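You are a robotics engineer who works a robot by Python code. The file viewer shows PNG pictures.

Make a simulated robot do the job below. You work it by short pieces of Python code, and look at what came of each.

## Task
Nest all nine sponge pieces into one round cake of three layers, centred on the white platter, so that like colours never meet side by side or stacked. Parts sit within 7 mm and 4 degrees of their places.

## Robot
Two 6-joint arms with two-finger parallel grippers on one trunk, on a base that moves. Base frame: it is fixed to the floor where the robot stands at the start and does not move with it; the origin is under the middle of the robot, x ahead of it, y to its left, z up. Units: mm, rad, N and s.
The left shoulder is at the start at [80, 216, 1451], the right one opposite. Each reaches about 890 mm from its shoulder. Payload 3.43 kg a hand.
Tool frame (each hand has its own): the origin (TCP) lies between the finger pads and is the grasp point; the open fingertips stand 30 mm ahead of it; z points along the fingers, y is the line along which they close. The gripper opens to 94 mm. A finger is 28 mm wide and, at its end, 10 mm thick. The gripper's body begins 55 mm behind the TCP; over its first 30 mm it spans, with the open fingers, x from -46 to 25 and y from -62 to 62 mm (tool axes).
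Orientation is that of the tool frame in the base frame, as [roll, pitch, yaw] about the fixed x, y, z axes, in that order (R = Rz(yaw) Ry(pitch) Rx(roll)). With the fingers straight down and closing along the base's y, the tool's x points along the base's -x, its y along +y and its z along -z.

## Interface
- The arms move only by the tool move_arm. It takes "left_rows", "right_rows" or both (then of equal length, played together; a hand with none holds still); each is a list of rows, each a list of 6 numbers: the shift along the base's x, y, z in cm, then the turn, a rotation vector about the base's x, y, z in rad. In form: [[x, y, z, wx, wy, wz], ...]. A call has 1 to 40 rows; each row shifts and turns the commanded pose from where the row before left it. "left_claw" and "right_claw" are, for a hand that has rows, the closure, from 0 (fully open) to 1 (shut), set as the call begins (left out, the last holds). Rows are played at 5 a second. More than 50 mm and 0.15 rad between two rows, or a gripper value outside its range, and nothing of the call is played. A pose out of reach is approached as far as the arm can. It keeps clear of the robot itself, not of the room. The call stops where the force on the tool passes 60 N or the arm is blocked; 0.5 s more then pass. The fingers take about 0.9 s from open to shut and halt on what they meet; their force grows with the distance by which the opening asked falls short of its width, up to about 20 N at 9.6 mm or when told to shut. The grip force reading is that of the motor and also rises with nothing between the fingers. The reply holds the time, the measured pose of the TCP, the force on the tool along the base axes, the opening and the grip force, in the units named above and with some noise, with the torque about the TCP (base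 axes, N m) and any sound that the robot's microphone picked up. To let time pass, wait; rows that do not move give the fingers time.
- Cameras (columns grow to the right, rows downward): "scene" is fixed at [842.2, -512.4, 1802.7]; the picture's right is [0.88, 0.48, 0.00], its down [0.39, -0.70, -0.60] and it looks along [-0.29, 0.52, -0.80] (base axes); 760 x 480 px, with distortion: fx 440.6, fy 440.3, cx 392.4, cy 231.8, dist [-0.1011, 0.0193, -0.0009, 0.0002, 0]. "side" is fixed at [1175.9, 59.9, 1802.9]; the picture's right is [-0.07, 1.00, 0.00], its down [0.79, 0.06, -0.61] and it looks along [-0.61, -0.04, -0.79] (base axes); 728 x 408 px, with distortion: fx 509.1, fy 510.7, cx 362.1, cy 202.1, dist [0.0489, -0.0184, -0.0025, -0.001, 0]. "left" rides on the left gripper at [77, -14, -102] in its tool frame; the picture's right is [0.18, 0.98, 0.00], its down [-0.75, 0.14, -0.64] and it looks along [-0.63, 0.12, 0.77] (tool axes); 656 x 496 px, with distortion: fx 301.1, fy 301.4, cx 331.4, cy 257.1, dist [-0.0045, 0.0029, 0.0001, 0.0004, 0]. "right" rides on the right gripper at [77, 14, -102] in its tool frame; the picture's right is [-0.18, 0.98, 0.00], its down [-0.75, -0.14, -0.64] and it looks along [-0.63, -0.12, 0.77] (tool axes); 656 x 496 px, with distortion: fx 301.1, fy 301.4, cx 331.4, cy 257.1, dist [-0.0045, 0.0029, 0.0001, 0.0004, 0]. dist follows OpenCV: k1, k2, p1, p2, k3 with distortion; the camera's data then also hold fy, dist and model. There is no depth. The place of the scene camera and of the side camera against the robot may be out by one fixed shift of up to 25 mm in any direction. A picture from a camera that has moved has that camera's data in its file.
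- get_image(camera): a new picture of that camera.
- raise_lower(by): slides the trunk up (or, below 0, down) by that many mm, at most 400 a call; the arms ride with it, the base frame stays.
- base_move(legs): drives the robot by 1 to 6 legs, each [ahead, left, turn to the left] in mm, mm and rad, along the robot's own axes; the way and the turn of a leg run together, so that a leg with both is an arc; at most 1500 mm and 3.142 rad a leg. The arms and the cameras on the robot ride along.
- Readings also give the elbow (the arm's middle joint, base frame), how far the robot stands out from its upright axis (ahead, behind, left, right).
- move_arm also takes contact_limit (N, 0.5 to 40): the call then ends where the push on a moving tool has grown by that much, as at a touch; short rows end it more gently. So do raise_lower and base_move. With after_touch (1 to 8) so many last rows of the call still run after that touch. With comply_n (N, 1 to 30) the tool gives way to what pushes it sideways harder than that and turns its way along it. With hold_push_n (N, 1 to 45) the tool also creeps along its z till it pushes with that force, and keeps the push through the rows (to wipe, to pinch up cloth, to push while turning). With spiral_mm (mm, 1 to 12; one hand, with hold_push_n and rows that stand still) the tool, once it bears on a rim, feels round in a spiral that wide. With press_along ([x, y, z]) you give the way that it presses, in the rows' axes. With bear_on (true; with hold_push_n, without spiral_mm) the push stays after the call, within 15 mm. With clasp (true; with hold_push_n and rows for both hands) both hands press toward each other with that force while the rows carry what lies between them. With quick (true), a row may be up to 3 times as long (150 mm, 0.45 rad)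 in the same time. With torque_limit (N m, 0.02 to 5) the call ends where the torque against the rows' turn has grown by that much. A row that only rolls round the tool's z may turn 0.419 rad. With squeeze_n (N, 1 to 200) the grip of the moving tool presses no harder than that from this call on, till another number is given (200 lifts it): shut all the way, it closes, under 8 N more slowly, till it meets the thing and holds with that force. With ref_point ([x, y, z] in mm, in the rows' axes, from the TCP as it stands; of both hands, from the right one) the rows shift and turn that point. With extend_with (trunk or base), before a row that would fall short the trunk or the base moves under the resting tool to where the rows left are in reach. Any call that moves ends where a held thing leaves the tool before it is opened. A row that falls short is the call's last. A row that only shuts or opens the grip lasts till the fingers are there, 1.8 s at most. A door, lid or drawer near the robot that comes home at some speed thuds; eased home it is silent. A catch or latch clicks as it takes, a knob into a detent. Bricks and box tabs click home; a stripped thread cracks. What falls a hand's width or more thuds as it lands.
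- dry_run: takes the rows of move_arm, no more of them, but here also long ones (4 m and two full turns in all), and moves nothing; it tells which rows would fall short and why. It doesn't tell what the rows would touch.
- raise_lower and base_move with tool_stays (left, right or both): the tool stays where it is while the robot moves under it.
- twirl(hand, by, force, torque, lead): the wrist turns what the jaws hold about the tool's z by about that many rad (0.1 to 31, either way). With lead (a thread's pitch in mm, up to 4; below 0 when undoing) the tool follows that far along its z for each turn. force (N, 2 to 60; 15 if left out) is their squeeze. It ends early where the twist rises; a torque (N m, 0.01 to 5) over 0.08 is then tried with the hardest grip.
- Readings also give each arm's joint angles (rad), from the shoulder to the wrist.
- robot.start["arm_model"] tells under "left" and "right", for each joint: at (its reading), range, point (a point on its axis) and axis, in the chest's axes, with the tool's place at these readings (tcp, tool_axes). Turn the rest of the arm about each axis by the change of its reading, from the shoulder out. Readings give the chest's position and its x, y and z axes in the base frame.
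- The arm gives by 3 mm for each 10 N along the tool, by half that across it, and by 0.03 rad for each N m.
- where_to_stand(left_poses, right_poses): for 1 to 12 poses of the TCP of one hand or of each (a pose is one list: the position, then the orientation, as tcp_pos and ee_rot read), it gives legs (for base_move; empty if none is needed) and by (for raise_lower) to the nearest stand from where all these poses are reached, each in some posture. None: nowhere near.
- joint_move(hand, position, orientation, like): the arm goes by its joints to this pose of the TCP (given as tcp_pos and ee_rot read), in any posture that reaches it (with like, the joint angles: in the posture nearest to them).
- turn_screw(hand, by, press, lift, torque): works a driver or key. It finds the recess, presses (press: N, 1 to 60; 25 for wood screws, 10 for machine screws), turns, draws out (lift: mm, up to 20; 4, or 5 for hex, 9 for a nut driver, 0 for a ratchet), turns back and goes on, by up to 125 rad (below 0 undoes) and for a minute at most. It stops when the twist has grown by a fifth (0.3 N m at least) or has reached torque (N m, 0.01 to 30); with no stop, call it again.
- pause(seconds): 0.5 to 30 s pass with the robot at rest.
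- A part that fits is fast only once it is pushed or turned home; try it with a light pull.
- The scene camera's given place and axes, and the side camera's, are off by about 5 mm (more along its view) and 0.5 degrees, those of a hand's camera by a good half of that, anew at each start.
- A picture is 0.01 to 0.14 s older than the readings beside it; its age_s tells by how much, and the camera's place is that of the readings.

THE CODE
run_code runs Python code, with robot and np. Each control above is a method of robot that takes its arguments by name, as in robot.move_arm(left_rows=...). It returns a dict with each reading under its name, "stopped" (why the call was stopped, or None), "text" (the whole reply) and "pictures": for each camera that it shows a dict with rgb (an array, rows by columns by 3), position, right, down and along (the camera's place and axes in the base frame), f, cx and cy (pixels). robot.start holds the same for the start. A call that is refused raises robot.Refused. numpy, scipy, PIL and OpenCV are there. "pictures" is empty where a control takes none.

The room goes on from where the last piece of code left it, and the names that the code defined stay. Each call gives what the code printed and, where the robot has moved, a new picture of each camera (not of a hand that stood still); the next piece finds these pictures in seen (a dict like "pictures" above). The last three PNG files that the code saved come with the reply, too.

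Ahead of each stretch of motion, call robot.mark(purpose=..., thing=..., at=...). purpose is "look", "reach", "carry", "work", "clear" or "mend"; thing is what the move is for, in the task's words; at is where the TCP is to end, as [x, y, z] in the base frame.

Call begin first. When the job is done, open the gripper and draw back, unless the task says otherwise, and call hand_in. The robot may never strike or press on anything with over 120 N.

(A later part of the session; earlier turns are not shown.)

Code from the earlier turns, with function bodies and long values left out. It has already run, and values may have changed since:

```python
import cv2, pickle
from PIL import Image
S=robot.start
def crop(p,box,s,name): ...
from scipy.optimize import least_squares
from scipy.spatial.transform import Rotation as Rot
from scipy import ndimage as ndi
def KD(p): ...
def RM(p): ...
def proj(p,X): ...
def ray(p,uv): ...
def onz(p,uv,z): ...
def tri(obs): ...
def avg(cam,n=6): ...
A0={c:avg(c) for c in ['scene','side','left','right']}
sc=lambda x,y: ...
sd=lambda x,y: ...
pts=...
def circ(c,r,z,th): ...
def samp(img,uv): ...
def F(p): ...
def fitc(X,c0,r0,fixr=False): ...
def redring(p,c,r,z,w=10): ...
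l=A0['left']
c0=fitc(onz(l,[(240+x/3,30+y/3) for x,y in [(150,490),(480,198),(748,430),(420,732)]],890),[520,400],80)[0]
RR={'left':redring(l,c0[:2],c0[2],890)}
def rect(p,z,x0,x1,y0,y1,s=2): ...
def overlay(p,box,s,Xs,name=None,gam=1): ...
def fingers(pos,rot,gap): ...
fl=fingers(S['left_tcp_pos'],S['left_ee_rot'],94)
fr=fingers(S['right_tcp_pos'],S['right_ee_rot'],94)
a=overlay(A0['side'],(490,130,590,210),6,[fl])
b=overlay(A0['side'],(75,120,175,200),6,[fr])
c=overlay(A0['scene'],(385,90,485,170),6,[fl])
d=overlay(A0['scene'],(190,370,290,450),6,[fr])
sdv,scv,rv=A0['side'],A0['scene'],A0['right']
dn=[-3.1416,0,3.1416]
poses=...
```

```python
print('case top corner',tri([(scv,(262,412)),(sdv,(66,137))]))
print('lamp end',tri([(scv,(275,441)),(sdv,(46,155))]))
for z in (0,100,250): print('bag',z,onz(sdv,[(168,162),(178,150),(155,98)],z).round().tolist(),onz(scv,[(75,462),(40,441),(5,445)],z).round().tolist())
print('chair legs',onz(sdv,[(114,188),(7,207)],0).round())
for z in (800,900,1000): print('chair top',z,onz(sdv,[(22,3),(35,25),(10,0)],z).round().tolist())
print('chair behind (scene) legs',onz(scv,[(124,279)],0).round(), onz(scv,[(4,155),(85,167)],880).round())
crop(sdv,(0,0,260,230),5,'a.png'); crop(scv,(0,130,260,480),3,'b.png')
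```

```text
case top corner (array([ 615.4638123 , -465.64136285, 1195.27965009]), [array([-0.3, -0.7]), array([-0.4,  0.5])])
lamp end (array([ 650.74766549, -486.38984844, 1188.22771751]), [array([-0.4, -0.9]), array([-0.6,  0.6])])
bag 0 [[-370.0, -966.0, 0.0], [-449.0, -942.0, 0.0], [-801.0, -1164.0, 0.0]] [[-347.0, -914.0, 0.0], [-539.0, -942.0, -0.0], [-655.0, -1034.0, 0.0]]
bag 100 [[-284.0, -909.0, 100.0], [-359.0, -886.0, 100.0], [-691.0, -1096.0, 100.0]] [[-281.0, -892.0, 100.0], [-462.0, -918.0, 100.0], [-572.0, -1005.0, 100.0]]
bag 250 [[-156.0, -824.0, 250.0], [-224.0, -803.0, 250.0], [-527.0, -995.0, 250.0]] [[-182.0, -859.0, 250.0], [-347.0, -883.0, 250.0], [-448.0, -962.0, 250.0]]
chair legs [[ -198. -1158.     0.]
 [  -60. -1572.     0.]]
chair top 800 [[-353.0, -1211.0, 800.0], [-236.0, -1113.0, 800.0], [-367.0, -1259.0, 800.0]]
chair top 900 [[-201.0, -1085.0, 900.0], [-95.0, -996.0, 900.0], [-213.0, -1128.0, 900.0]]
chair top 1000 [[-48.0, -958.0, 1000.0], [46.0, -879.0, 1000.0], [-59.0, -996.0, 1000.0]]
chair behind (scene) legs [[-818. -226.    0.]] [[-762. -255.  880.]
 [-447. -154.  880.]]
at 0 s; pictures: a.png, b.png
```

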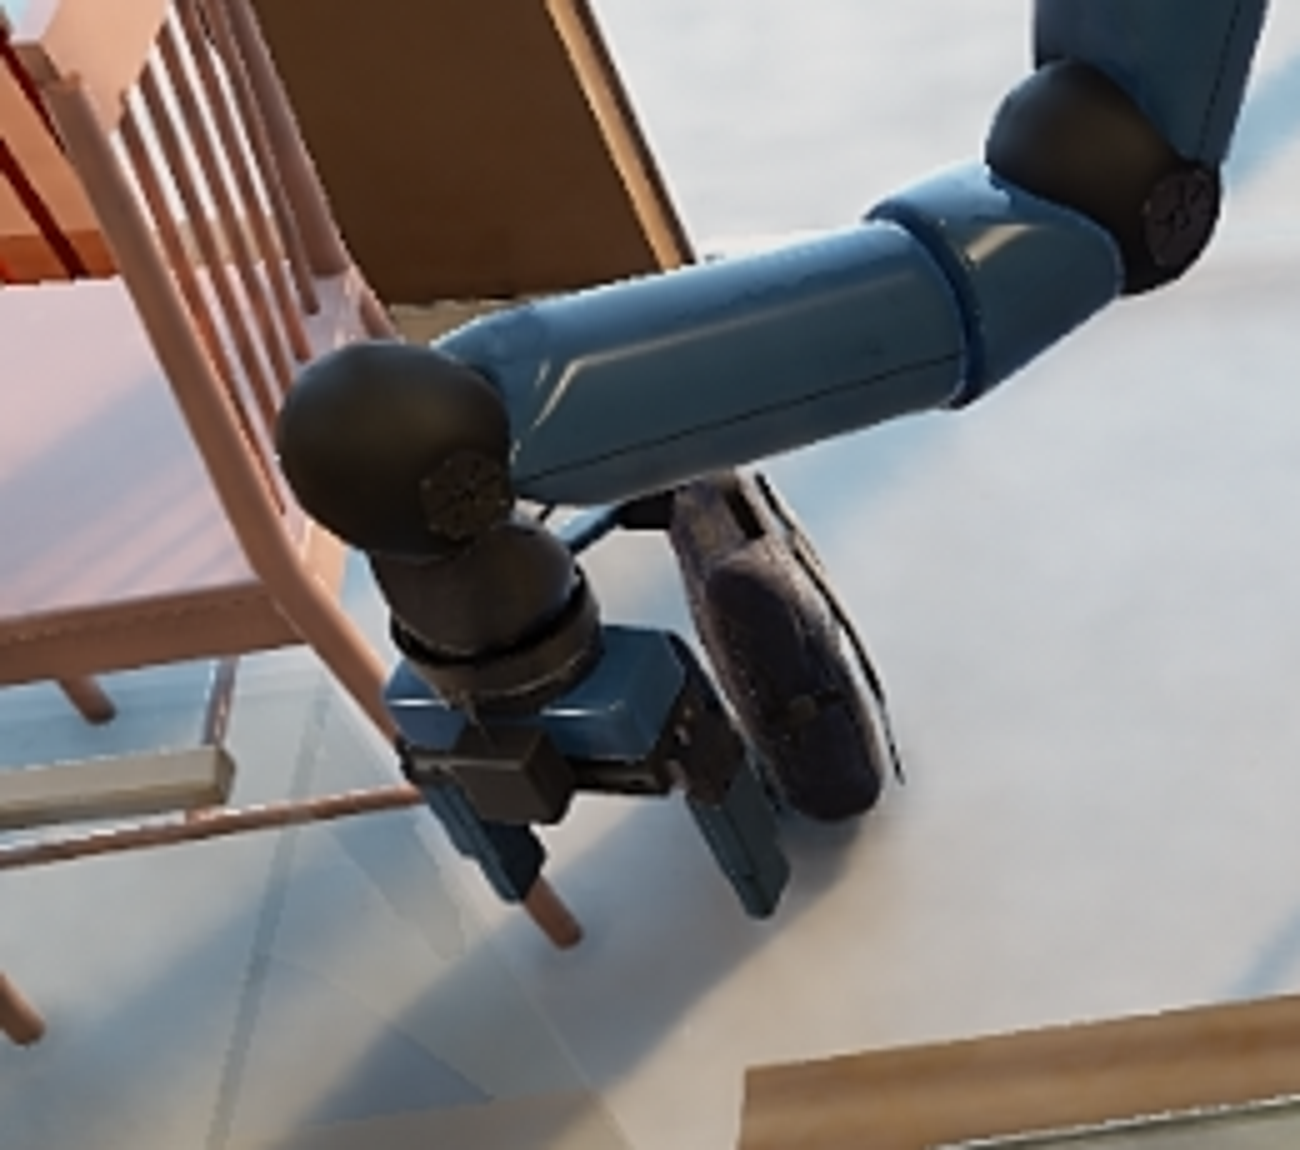

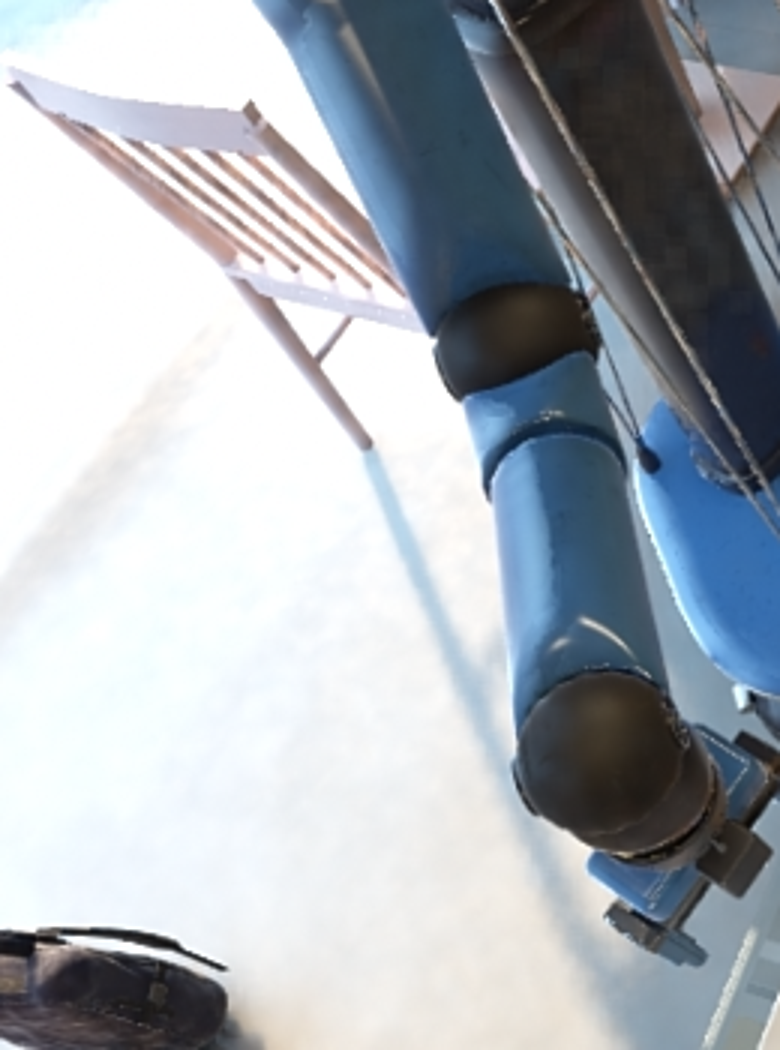

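```python
robot.mark(purpose="reach",thing="dark outer sponge ring",at=[665,-70,1000])
r=robot.base_move(legs=[[152,-274,-0.26]])
print(r['text'])
```

```text
time: 2.7
left_tcp_pos: [664.9, -61.2, 999.6]
left_ee_rot: [3.14, -0.002, 2.894]
left_wrist_force: [-0.1, -0.3, 0.1]
left_moment: [0.01, -0.02, 0.01]
left_finger_gap: 94.0
left_finger_force: 0.1
left_joint angles: [0.337, 0.215, 0.0, 1.791, 0.0, -2.005, -0.339]
left_elbow: [361.4, -84.9, 1103.4]
right_tcp_pos: [490.7, -894.4, 997.3]
right_ee_rot: [3.139, 0.001, 2.892]
right_wrist_force: [0.5, 0.2, 0.3]
right_moment: [0.0, 0.01, 0.0]
right_finger_gap: 94.2
right_finger_force: 0.1
right_joint angles: [0.579, 0.478, 0.0, 1.393, 0.0, -1.871, -0.579]
right_elbow: [279.0, -661.1, 1147.4]
trunk travel left (down, up): [-782.0, 58.0]
robot x, y, heading: [114.1, -284.0, -0.25]
stands out: [564.0, 408.0, 415.0, 560.0]
chest position: [118.4, -286.8, 1450.8]
chest axes: [[0.9692, -0.2463, -0.0006], [0.2463, 0.9692, 0.0009], [0.0003, -0.001, 1.0]]
at 3 s; pictures: scene, right, left, side
```

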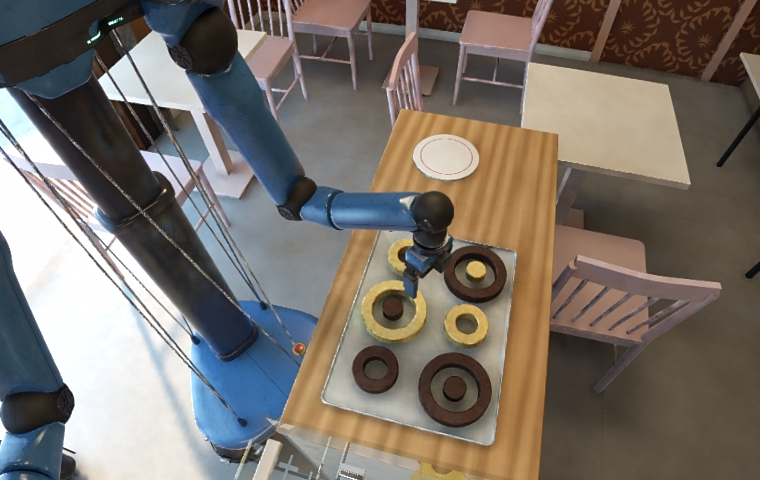

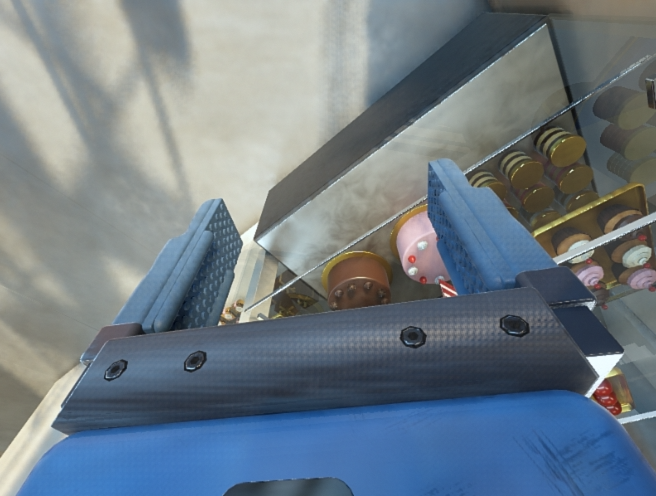

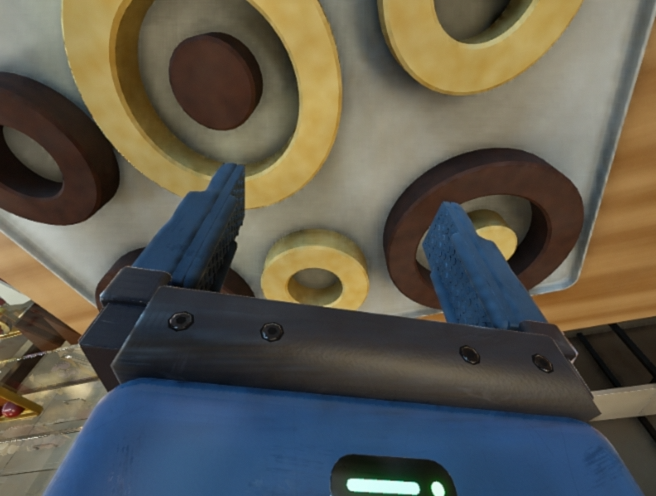

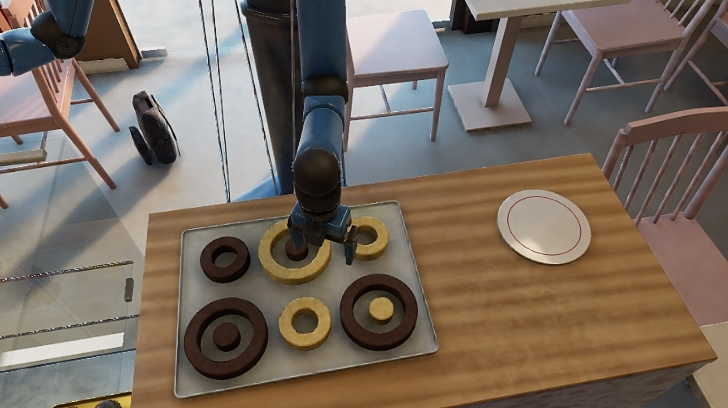

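```python
def snap(cams=('left',),n=5):
    out={};T=[];Q=[];G=[]
    for c in cams:
        ps=[]
        for i in range(n):
            r=robot.get_image(camera=c); ps.append(r['pictures'][c])
            if 'left_tcp_pos' in r: T.append(r['left_tcp_pos']);Q.append(r['left_ee_rot']);G.append(r['left_finger_gap'])
        q=dict(ps[-1]); q['rgbf']=np.mean([p['rgb'].astype(np.float32) for p in ps],0); q['rgb']=np.clip(q['rgbf']+.5,0,255).astype(np.uint8)
        for k in ['position','right','down','along']: q[k]=np.mean([p[k] for p in ps],0)
        out[c]=q
    return out,r
A1,rr=snap(('left','side','scene')); print(rr['text'],rr.keys())
r1=r
def TR(r): return np.array(r['left_tcp_pos']),Rot.from_euler('xyz',r['left_ee_rot']).as_matrix()
for p,rd in((A0['left'],S),(A1['left'],r1)):
    t,R=TR(rd); print((p['position']-t)@R,(RM(p)@R).round(4))
crop(A1['left'],(0,0,656,340),2,'a.png')
a=overlay(A0['left'],(200,150,270,260),10,[],gam=.6);b=overlay(A0['left'],(410,185,480,295),10,[],gam=.6)
Image.fromarray(np.hstack([a,b])).save('b.png')
a=overlay(A1['left'],(200,150,270,260),10,[],gam=.6);b=overlay(A1['left'],(410,185,480,295),10,[],gam=.6)
Image.fromarray(np.hstack([a,b])).save('c.png')
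```

```text
taken dict_keys(['stopped', 'text', 'taken', 'pictures'])
[ 78.49251878 -12.60586687 -99.80514323] [[ 1.838e-01  9.830e-01  4.000e-04]
 [-7.536e-01  1.411e-01 -6.420e-01]
 [-6.311e-01  1.177e-01  7.667e-01]]
[  78.50804926  -12.41358693 -100.76308382] [[ 1.836e-01  9.830e-01  1.000e-04]
 [-7.532e-01  1.408e-01 -6.425e-01]
 [-6.316e-01  1.179e-01  7.663e-01]]
at 3 s; pictures: a.png, b.png, c.png
```

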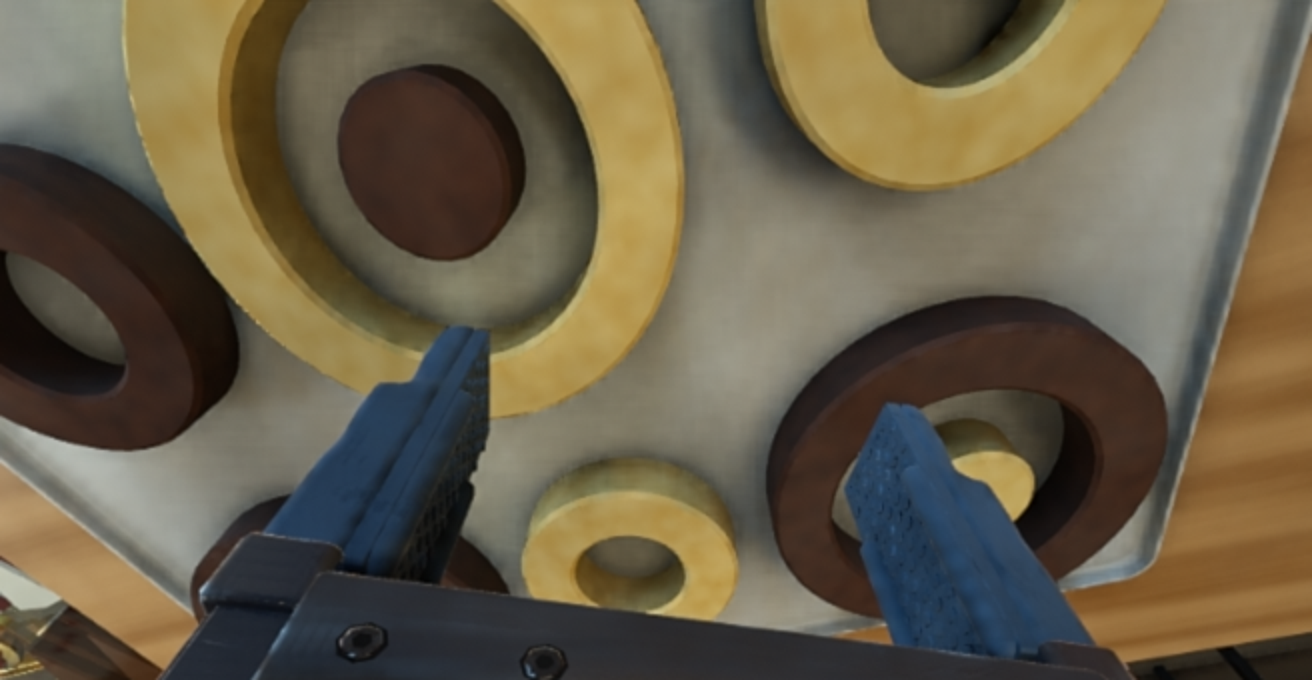

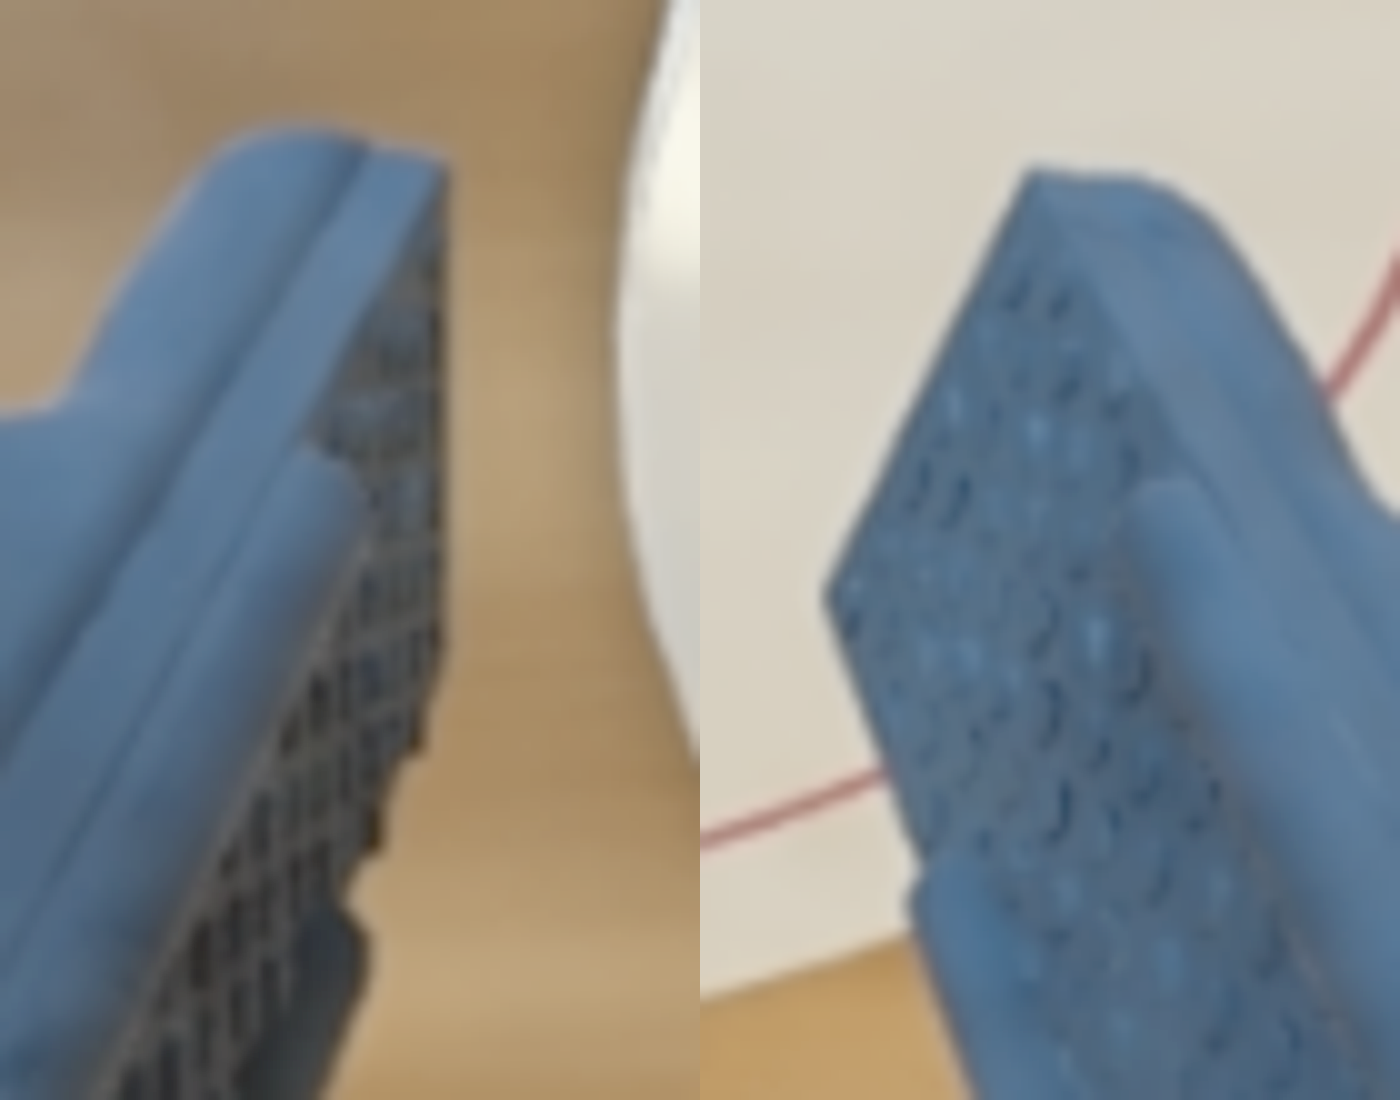

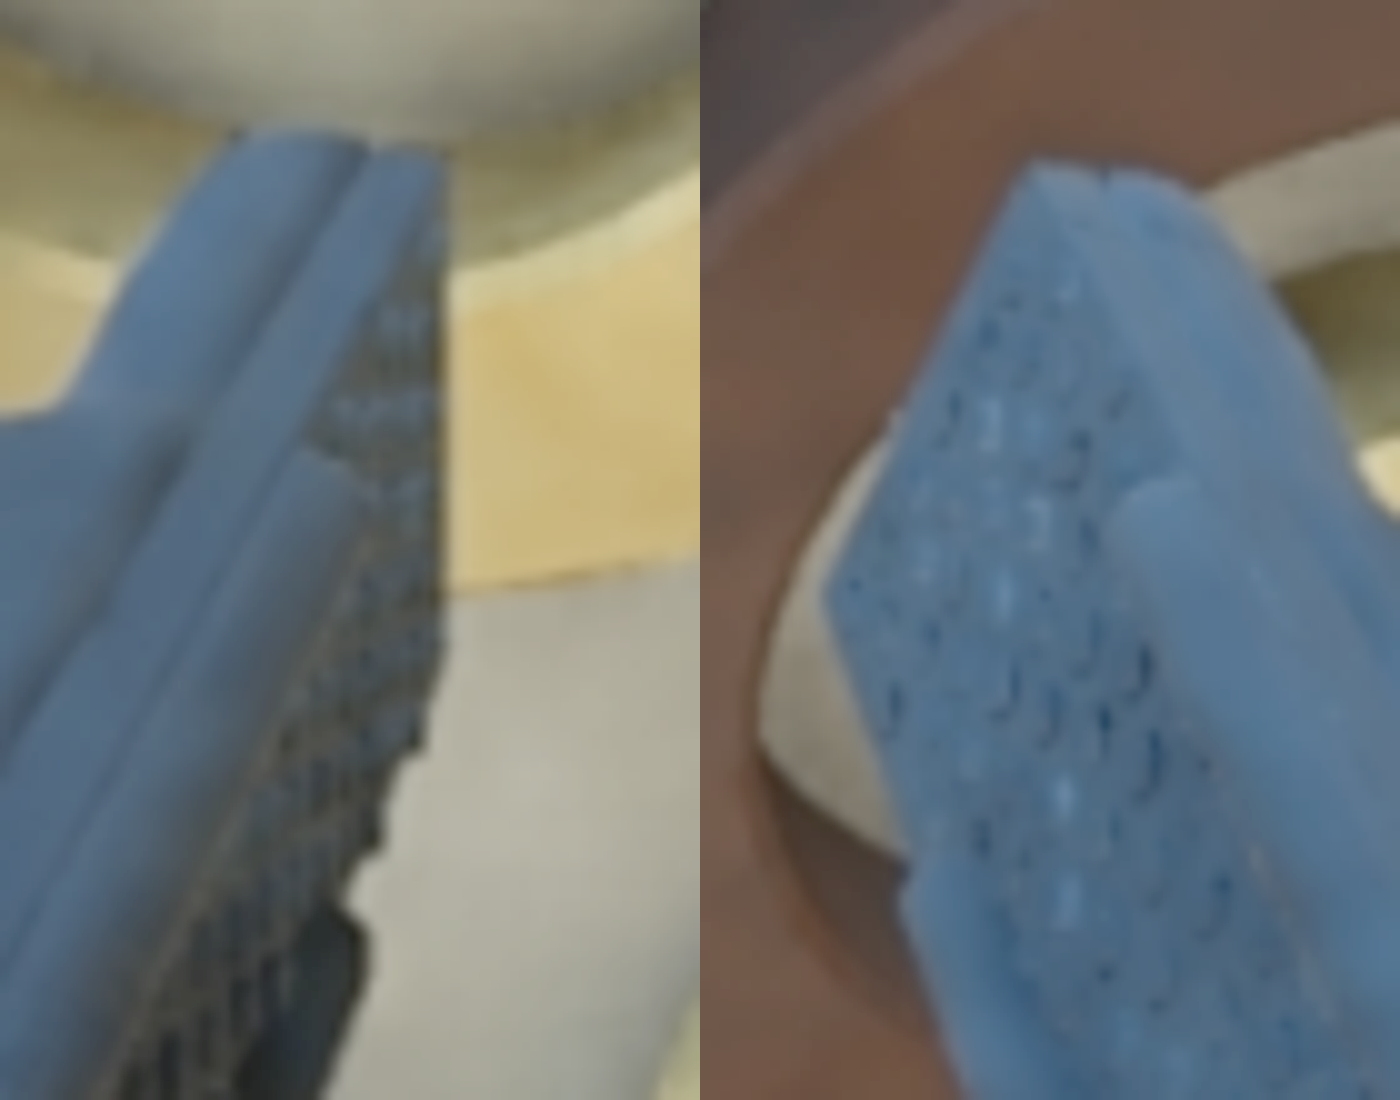

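```python
CT0=np.array([78.5,-12.6,-99.9]); CR0=RM(A0['left'])@TR(S)[1]   # given camera in tool frame
def toolcam(dt=np.zeros(3),dw=np.zeros(3)):
    q={k:A0['left'][k] for k in('f','fy','cx','cy','dist')}; R=CR0@Rot.from_rotvec(dw).as_matrix().T
    q.update(position=CT0+dt,right=R[0],down=R[1],along=R[2]); return q
FUV=np.array([(244.3,165.6),(244.2,214.5),(442.7,200.8),(421.8,244.3)])
print(onz(toolcam(),FUV,30))
scr=np.array([(180.5,320.5),(271.7,331.3),(469.3,354.5),(542.3,363.3)]); print(onz(toolcam(),scr,-62))
# right camera check
tR=np.array(S['right_tcp_pos']);RRr=Rot.from_euler('xyz',S['right_ee_rot']).as_matrix()
print((onz(A0['right'],[(221.3,198.3),(242.3,242.5),(428.3,161.3),(428,212)],tR[2]-30)-tR)@RRr,(A0['right']['position']-tR)@RRr)
def toolpose(p):
    R=RM(p).T@CR0; return p['position']-R@CT0,R
def fixcam(p,name,cal):
    q=dict(p); d=cal[name]
    if name=='left':
        t,R=toolpose(p); c=toolcam(d[:3],d[3:]); M=RM(c)@R.T; q['position']=t+R@c['position']
    else:
        M=RM(p)@Rot.from_rotvec(d[3:]).as_matrix().T; q['position']=p['position']+d[:3]
    q['right'],q['down'],q['along']=M; return q
def gmask(p):
    im=F(p); m=(im[...,2]>im[...,0]*1.35+4)
    m=ndi.binary_opening(m,iterations=1); m[:150]=False
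    poly=np.array([(0,496),(0,470),(100,380),(75,340),(100,292),(122,264),(172,270),(175,285),(520,320),(560,322),(580,360),(605,415),(656,460),(656,496)],np.int32)
    b=np.zeros(m.shape,np.uint8); cv2.fillPoly(b,[poly],1)
    lab,n=ndi.label(m&~(b>0)); out=b.copy()
    for i in range(1,n+1):
        ys,xs=np.nonzero(lab==i)
        if len(ys)>800: cv2.fillConvexPoly(out,cv2.convexHull(np.c_[xs,ys].astype(np.int32)),1)
    if 'gap' in p:
        c=toolcam(CAL['left'][:3],CAL['left'][3:])
        for sg in(-1,1):
            X=[[x,sg*(p['gap']/2+y),z] for x in(-14.5,14.5) for y in(-1,11) for z in(-50,p.get('tipz',30))]
            cv2.fillConvexPoly(out,cv2.convexHull(proj(c,X).astype(np.int32)),1)
    return ndi.binary_dilation(out>0,iterations=4)
DIM=dict(Bo=73.,Bi=49.,Mo=47.3,Mi=24.3,Co=22.7,H=28.,ch=1.8,cb=1.8)
def radii(k,D): return (D[k[0]+'o'],D.get(k[0]+'i'))
def prof(k,D):
    Ro,Ri=radii(k,D);H,ch,cb=D['H'],D['ch'],D['cb']   # z measured down from the top face
    L=[(Ro-ch,0),(Ro,-ch),(Ro,-H+cb),(Ro-cb,-H)]
    if Ri: L+=[(Ri+ch,0),(Ri,-ch),(Ri,-H+cb),(Ri+cb,-H)]
    return np.array(L)
def PR(q): return Rot.from_rotvec([q[3],q[4],0]).as_matrix()
def ppts(k,q,D,idx,th):
    pr=prof(k,D)[idx]; return np.c_[pr[:,0]*np.cos(th),pr[:,0]*np.sin(th),pr[:,1]]@PR(q).T+q[:3]
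def sdf(k,q,D,X):
    Y=(X-q[:3])@PR(q); r=np.hypot(Y[...,0],Y[...,1]); z=Y[...,2]; Ro,Ri=radii(k,D)
    a=r-Ro if not Ri else np.maximum(r-Ro,Ri-r)
    return np.maximum.reduce([a,z,-z-D['H'],(a+z+D['ch'])*.707,(a-z-D['H']+D['cb'])*.707])
def edges(p,k,PS,D,w=4,mask=None,n=None,minc=6,crease=False):
    q=PS[k]; npf=len(prof(k,D)); n=n or {'B':120,'M':90,'C':60}[k[0]]
    idx=np.repeat(np.arange(npf),n); th=np.tile(np.linspace(0,2*np.pi,n,endpoint=False),npf)
    X=ppts(k,q,D,idx,th); d=X-p['position']; d/=np.linalg.norm(d,axis=1)[:,None]
    s=np.r_[.4,.8,1.5,np.arange(2.5,150,1.5)]
    B=X[:,None]-d[:,None]*s[None,:,None]; Af=X[:,None]+d[:,None]*s[None,:,None]
    ok=(sdf(k,q,D,B).min(1)>-.003)&(d@p['along']>.4)
    sil=sdf(k,q,D,Af).min(1)>-.003
    ok&=sil|(np.isin(idx,crease) if crease else False)
    for k2,q2 in PS.items():
        if k2!=k and np.linalg.norm(q2[:2]-q[:2])<260:
            ok&=sdf(k2,q2,D,B).min(1)>.8
            if k2[1]==k[1]: ok&=(sdf(k2,q2,D,Af[:,:30]).min(1)>.5)|~sil
    uv=proj(p,X); tn=proj(p,ppts(k,q,D,idx,th+.01))-uv; nr=np.c_[tn[:,1],-tn[:,0]]; nr/=np.linalg.norm(nr,axis=1)[:,None]
    h,wd=p['rgb'].shape[:2]; ok&=(uv[:,0]>4)&(uv[:,0]<wd-5)&(uv[:,1]>4)&(uv[:,1]<h-5)
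    idx,th,uv,nr=idx[ok],th[ok],uv[ok],nr[ok]
    if len(idx)==0: return None
    ds=np.arange(-w,w+.01,.1); U=uv[:,None]+nr[:,None]*ds[None,:,None]
    if 'sm' not in p: p['sm']=ndi.gaussian_filter(F(p),(.6,.6,0))
    g=np.linalg.norm(samp(p['sm'],U+nr[:,None]*.75)-samp(p['sm'],U-nr[:,None]*.75),axis=-1)
    g=ndi.gaussian_filter1d(g,4,axis=1,mode='nearest'); i=g.argmax(1); m=U[np.arange(len(i)),i]
    ok=(i>1)&(i<len(ds)-2)&(g.max(1)>minc)
    if mask is not None:
        for u in(m,uv): ok&=~mask[np.clip(u[:,1].round().astype(int),0,h-1),np.clip(u[:,0].round().astype(int),0,wd-1)]
    if ok.sum()==0: return None
    return dict(k=k,idx=idx[ok],th=th[ok],m=m[ok],n=nr[ok])
def eres(p,e,q,D): return ((proj(p,ppts(e['k'],q,D,e['idx'],e['th']))-e['m'])*e['n']).sum(1)
def showE(p,Es,PS,D,box,s,name,gam=.7):
    im=overlay(p,box,s,[],gam=gam)
    T=lambda u:(int(round((u[0]-box[0]+.5)*s-.5)),int(round((u[1]-box[1]+.5)*s-.5)))
    for e in Es:
        if e is None: continue
        for u in e['m']: cv2.circle(im,T(u),2,(0,255,0),-1)
        for u in proj(p,ppts(e['k'],PS[e['k']],D,e['idx'],e['th'])): cv2.circle(im,T(u),1,(255,0,255),-1)
    Image.fromarray(im).save(name)
CAL={'left':np.array([0,-7.,0,0,0,0]),'scene':np.zeros(6),'side':np.zeros(6)}
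g=lambda u,v:np.array([920-v/1.6,170-u/1.6,918,0,0.])
PSs={'Bd1':g(177,277),'Cy':g(169,276),'My2':g(393,220),'Bd2':g(619,165),'Cd2':g(617,161),'My1':g(235,536),'By':g(463,472),'Cd1':g(458,477),'Md':g(682,422)}
PSi={}
for nm,p,off in(('side',A0['side'],(0,0)),('scene',A0['scene'],(3,0)),('left',A1['left'],(-5,-11))):
    A1['left']['gap']=94;A0['left']['gap']=94
    pp=fixcam(p,nm,CAL); PS={k:v+np.r_[off,0,0,0] for k,v in PSs.items()}; mk=gmask(p) if nm=='left' else None
    for w in ((12,8,5,4) if nm=='left' else (3,2,2)):
        Es=[edges(pp,k,PS,DIM,w,mk) for k in PS]
        for e in Es:
            if e is None: continue
            k=e['k']; s=least_squares(lambda x:eres(pp,e,np.r_[x,PS[k][2:]],DIM),PS[k][:2],loss='soft_l1',f_scale=1.); PS[k][:2]=s.x
    PSi[nm]=PS; print(nm,{k:v[:2].round(1).tolist() for k,v in PS.items()})
    showE(pp,Es,PS,DIM,{'side':(165,190,450,405),'scene':(310,210,530,450),'left':(0,0,656,340)}[nm],2 if nm=='left' else 4,nm+'.png')
```

```text
[[ 17.00372123 -40.95481944  30.        ]
 [ -9.03051957 -40.96238523  30.        ]
 [ 16.64308129  54.00546367  30.        ]
 [-10.47102745  53.94351381  30.        ]]
[[ 25.54623957 -33.37521917 -62.        ]
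 [ 25.36299521 -15.25381184 -62.        ]
 [ 24.92936699  28.98329436 -62.        ]
 [ 24.6528264   47.44064428 -62.        ]]
[[ 16.50471491 -50.56610575  29.9865568 ]
 [-11.06493908 -50.48968841  29.95903243]
 [ 16.93644325  48.5233489   30.04571426]
 [ -9.97508205  48.89552749  30.01902329]] [  78.09180189   15.70609251 -101.01266819]
side {'Bd1': [747.0, 59.9], 'Cy': [746.7, 65.1], 'My2': [782.6, -75.7], 'Bd2': [818.1, -216.3], 'Cd2': [818.0, -216.4], 'My1': [584.5, 23.3], 'By': [624.3, -119.4], 'Cd1': [619.8, -117.1], 'Md': [655.4, -257.7]}
scene {'Bd1': [750.3, 59.5], 'Cy': [749.9, 65.2], 'My2': [785.2, -75.1], 'Bd2': [821.3, -214.5], 'Cd2': [821.1, -214.4], 'My1': [588.8, 22.6], 'By': [628.2, -119.6], 'Cd1': [624.4, -116.6], 'Md': [659.9, -256.1]}
left {'Bd1': [739.2, 45.9], 'Cy': [738.4, 50.8], 'My2': [771.8, -87.2], 'Bd2': [808.6, -224.6], 'Cd2': [814.4, -226.6], 'My1': [578.8, 10.5], 'By': [618.4, -129.6], 'Cd1': [613.8, -127.2], 'Md': [648.0, -264.1]}
at 3 s; pictures: side.png, scene.png, left.png
```

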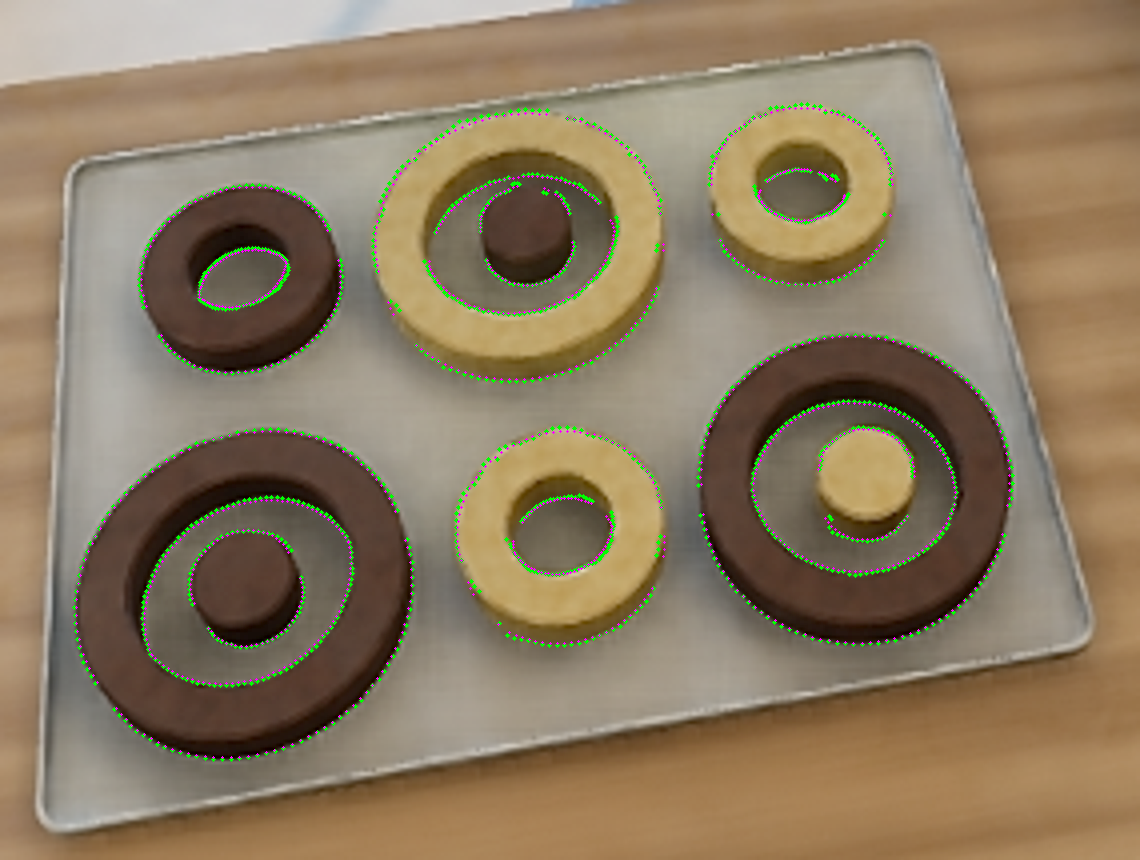

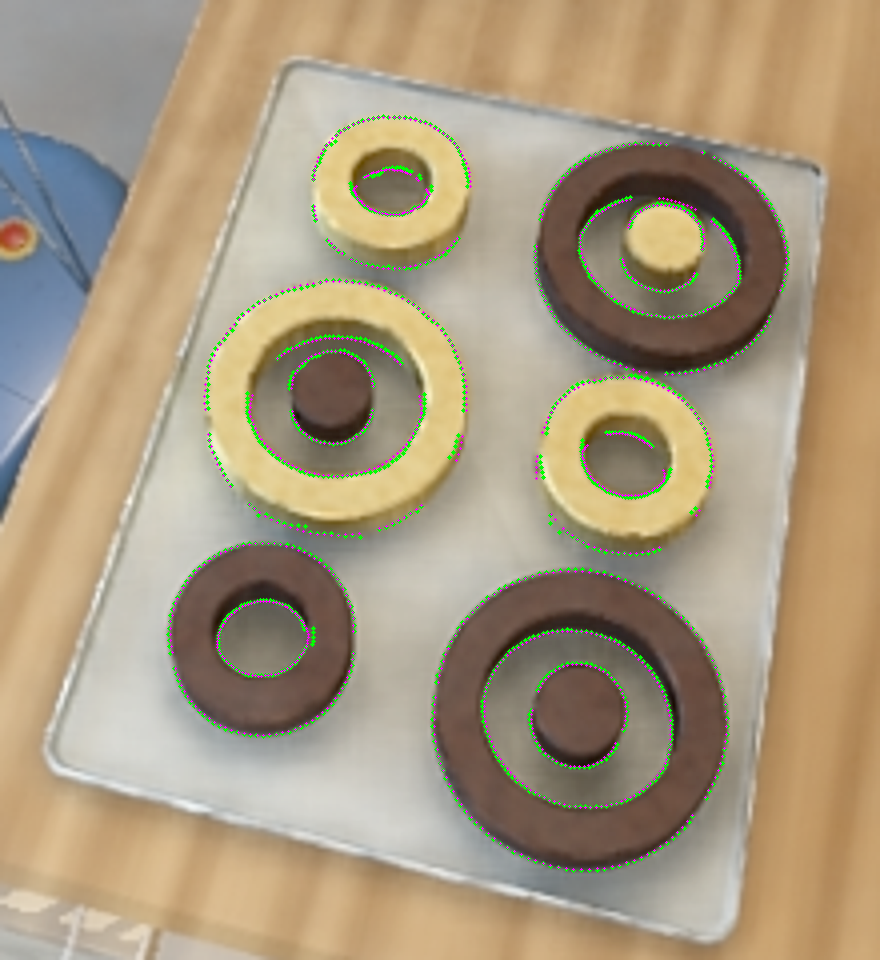

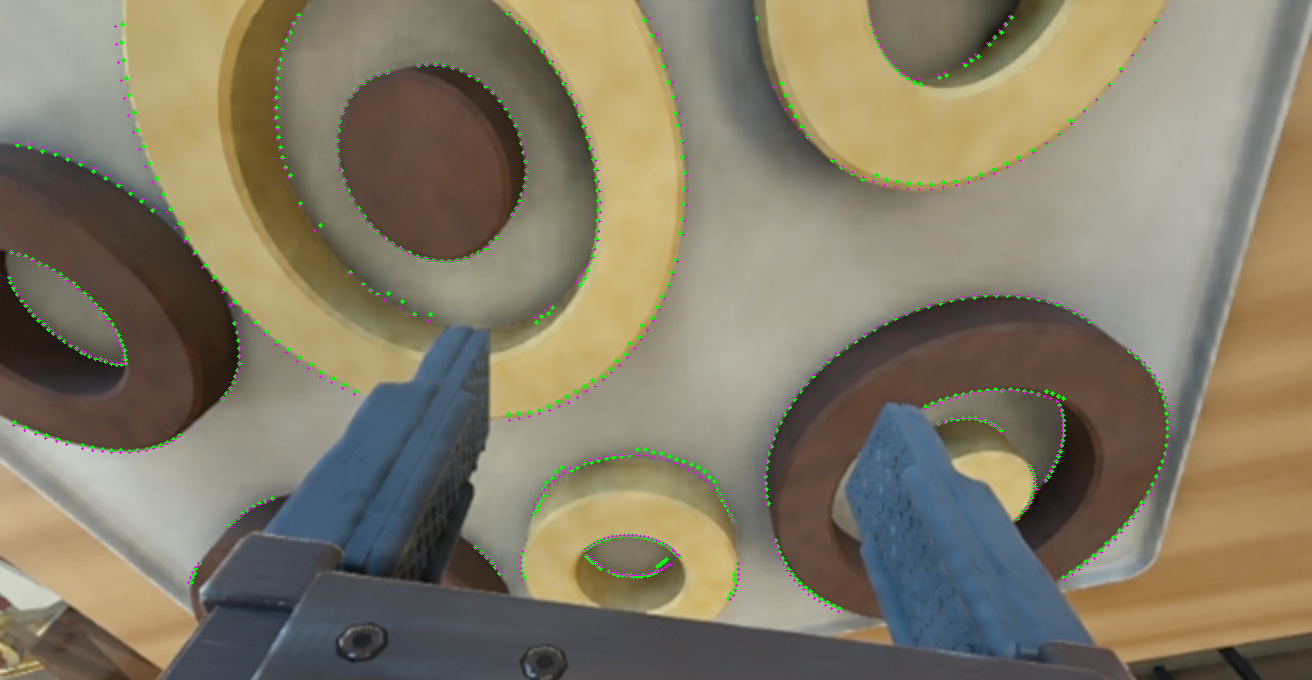

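```python
import time
KEYS=list(PSs)
PS={k:PSi['side'][k]+np.r_[-7,-11,0,0,0] for k in KEYS}
CAL['side'][:3]=[-7,-11,0];CAL['scene'][:3]=[-10,-11,0]
PL=np.array([504,398,890,76.5]); FG=np.array([13.3,0.5,29.5])  # pad half width, recess, tip z
VIEWS=[dict(nm='side',p=A0['side'],keys=KEYS,red=RR['side']),dict(nm='scene',p=A0['scene'],keys=KEYS,red=RR['scene']),
       dict(nm='left',p=A0['left'],keys=['Bd1','Cy'],red=RR['left'],sig=3),dict(nm='left',p=A1['left'],keys=KEYS)]
FOBS=[(94.,FUV)]
DK=['Bo','Bi','Mo','Mi','Co','H','ch','cb']
def vcam(v,cal,dv=None):
    q=fixcam(v['p'],v['nm'],cal); dv=v.get('dv',np.zeros(6)) if dv is None else dv
    if v['nm']=='left':
        q['position']=q['position']+dv[:3]; q['right'],q['down'],q['along']=RM(q)@Rot.from_rotvec(dv[3:]).as_matrix().T
    return q
def getE(v,w,init=None):
    if 'sm' not in v['p']: v['p']['sm']=ndi.gaussian_filter(F(v['p']),(.6,.6,0))
    if 'mask' not in v: v['mask']=gmask(v['p']) if v['nm']=='left' else None
    pp=vcam(v,CAL); ps={k:PS[k].copy() for k in v['keys']}
    for ww in (init or []):
        for k in ps:
            e=edges(pp,k,ps,DIM,ww,v['mask'],minc=10)
            if e is None or len(e['th'])<8: continue
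            x0=ps[k][:2].copy(); ps[k][:2]=least_squares(lambda x:np.r_[eres(pp,e,np.r_[x,ps[k][2:]],DIM),(x-x0)*.3],x0,loss='soft_l1').x
    v['E']=[e for e in (edges(pp,k,ps,DIM,w,v['mask'],minc=14) for k in ps) if e is not None]
def BA():
    global PL,FG
    nv=len(VIEWS)
    def un(x):
        cal={'left':x[0:6]*sc6,'scene':x[6:12]*sc6,'side':x[12:18]*sc6}; D=dict(zip(DK,x[18:26])); pl=x[26:30]; fg=x[30:33]; zt=x[33]
        ps={k:np.r_[x[34+2*i:36+2*i],zt,0,0] for i,k in enumerate(KEYS)}; dv=x[52:].reshape(nv,6)*sc6
        return cal,D,pl,fg,ps,dv
    sc6=np.array([1,1,1,.001,.001,.001])
    x0=np.r_[CAL['left']/sc6,CAL['scene']/sc6,CAL['side']/sc6,[DIM[k] for k in DK],PL,FG,PS['By'][2],np.concatenate([PS[k][:2] for k in KEYS]),np.concatenate([v.get('dv',np.zeros(6))/sc6 for v in VIEWS])]
    rob=lambda r:np.sign(r)*np.sqrt(np.log1p((r/.5)**2))*.6
    def f(x,show=False):
        cal,D,pl,fg,ps,dv=un(x);o=[]
        for v,d in zip(VIEWS,dv):
            pp=vcam(v,cal,d)
            if v['E']:
                X=np.vstack([ppts(e['k'],ps[e['k']],D,e['idx'],e['th']) for e in v['E']])
                r=((proj(pp,X)-np.vstack([e['m'] for e in v['E']]))*np.vstack([e['n'] for e in v['E']])).sum(1); o.append(rob(r)*(1 if v['nm']=='left' else .7))
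                if show: print(v['nm'],len(r),np.median(abs(r)).round(2),(d/sc6).round(1))
            if 'red' in v:
                X=onz(pp,v['red'],pl[2]); r=(np.hypot(*(X[:,:2]-pl[:2]).T)-pl[3])*pp['f']/np.linalg.norm(X-pp['position'],axis=1); o.append(rob(r))
                if show: print('  red',np.median(abs(r)).round(2))
            o.append(d/np.array([.4,.4,.4,.001,.001,.001])/v.get('sig',1))
        c=toolcam(cal['left'][:3],cal['left'][3:])
        for gp,uv in FOBS:
            X=[[sx*fg[0],sy*(gp/2+fg[1]),fg[2]] for sy in(-1,1) for sx in(1,-1)]; r=np.nan_to_num((proj(c,X)-uv).ravel()); o.append(r/.5)
            if show: print('fing',r.round(1))
        o+=[cal['left']/np.array([4,4,4,.006,.006,.006]),(fg-[13.3,.5,29.7])/[1,1.5,.5]]
        for n in('scene','side'): o.append(cal[n]/np.array([15,15,15,.009,.009,.009]))
        o.append((cal['scene'][:3]-cal['side'][:3])/8)
        return np.concatenate(o)
    s=least_squares(f,x0,max_nfev=25); cal,D,PL,FG,ps,dv=un(s.x); f(s.x,True)
    CAL.update(cal);DIM.update(D);PS.update(ps)
    for v,d in zip(VIEWS,dv): v['dv']=d
    print({k:(v/sc6).round(1).tolist() for k,v in CAL.items()});print({k:round(float(v),2) for k,v in DIM.items()},'PL',PL.round(1),'FG',FG.round(1));print({k:v[:3].round(1).tolist() for k,v in PS.items()})
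def proj(p,X):
    Xc=(np.atleast_2d(np.array(X,float))-p['position'])@RM(p).T; z=np.maximum(Xc[:,2],1e-3); x=Xc[:,0]/z;y=Xc[:,1]/z;r2=x*x+y*y;k1,k2,p1,p2,k3=p['dist']
    a=1+k1*r2+k2*r2*r2
    return np.c_[p['f']*(x*a+2*p1*x*y+p2*(r2+2*x*x))+p['cx'],p['fy']*(y*a+p1*(r2+2*y*y)+2*p2*x*y)+p['cy']]
t0=time.time()
for v in VIEWS: getE(v,3 if v['nm']=='left' else 2,[10,6] if v['nm']=='left' else [3])
BA()
for v in VIEWS: getE(v,2.5 if v['nm']=='left' else 2)
BA();print(time.time()-t0)
v=VIEWS[3];showE(vcam(v,CAL),v['E'],PS,DIM,(0,0,656,340),2,'a.png')
```

```text
side 1226 0.12 [-0. -0.  0. -0.  0.  0.]
  red 0.05
scene 1202 0.12 [-0.  0.  0. -0. -0. -0.]
  red 0.11
left 84 0.21 [-0.3 -0.6  0.4  0.1 -0.7  1.5]
  red 0.06
left 549 0.11 [ 0.   0.1 -0.1  0.2 -0.1 -0.3]
fing [-0.  -0.1 -0.1  0.7 -0.1  0.1  0.1 -0.7]
{'left': [-2.6, -6.2, -0.5, 3.9, -5.2, -3.4], 'scene': [5.4, -19.4, 9.1, -1.3, 7.7, 0.1], 'side': [3.6, -14.8, 6.4, 4.4, -1.9, 0.3]}
{'Bo': 74.68, 'Bi': 50.24, 'Mo': 48.71, 'Mi': 25.09, 'Co': 23.59, 'H': 27.75, 'ch': 2.19, 'cb': 1.61} PL [510.4 399.7 888.4  77.5] FG [13.4  0.6 29.7]
{'Bd1': [746.8, 48.8, 912.4], 'Cy': [746.7, 54.2, 912.4], 'My2': [782.9, -88.3, 912.4], 'Bd2': [819.3, -230.3, 912.4], 'Cd2': [819.2, -230.3, 912.4], 'My1': [582.3, 11.9, 912.4], 'By': [623.4, -132.6, 912.4], 'Cd1': [618.6, -130.2, 912.4], 'Md': [654.9, -272.2, 912.4]}
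side 1231 0.1 [ 0. -0. -0. -0. -0.  0.]
  red 0.06
scene 1193 0.11 [-0.  0. -0. -0. -0. -0.]
  red 0.12
left 95 0.16 [-0.3 -0.6  0.5  0.  -0.5  1.1]
  red 0.05
left 554 0.11 [ 0.   0.1 -0.1  0.2 -0.1 -0.3]
fing [ 0.  -0.1 -0.1  0.7 -0.1  0.1  0.1 -0.7]
{'left': [-2.7, -6.2, -0.5, 3.9, -4.6, -3.5], 'scene': [5.4, -19.4, 9.6, -1.6, 7.5, 0.2], 'side': [3.6, -14.1, 6.6, 3.9, -2.0, 0.7]}
{'Bo': 74.72, 'Bi': 50.26, 'Mo': 48.75, 'Mi': 25.07, 'Co': 23.62, 'H': 27.67, 'ch': 2.04, 'cb': 1.72} PL [510.4 399.6 888.4  77.5] FG [13.4  0.6 29.7]
{'Bd1': [746.8, 48.9, 912.0], 'Cy': [746.7, 54.3, 912.0], 'My2': [782.9, -88.3, 912.0], 'Bd2': [819.4, -230.3, 912.0], 'Cd2': [819.3, -230.3, 912.0], 'My1': [582.3, 12.0, 912.0], 'By': [623.4, -132.7, 912.0], 'Cd1': [618.6, -130.3, 912.0], 'Md': [655.0, -272.3, 912.0]}
5.019132375717163
at 3 s; pictures: a.png
```

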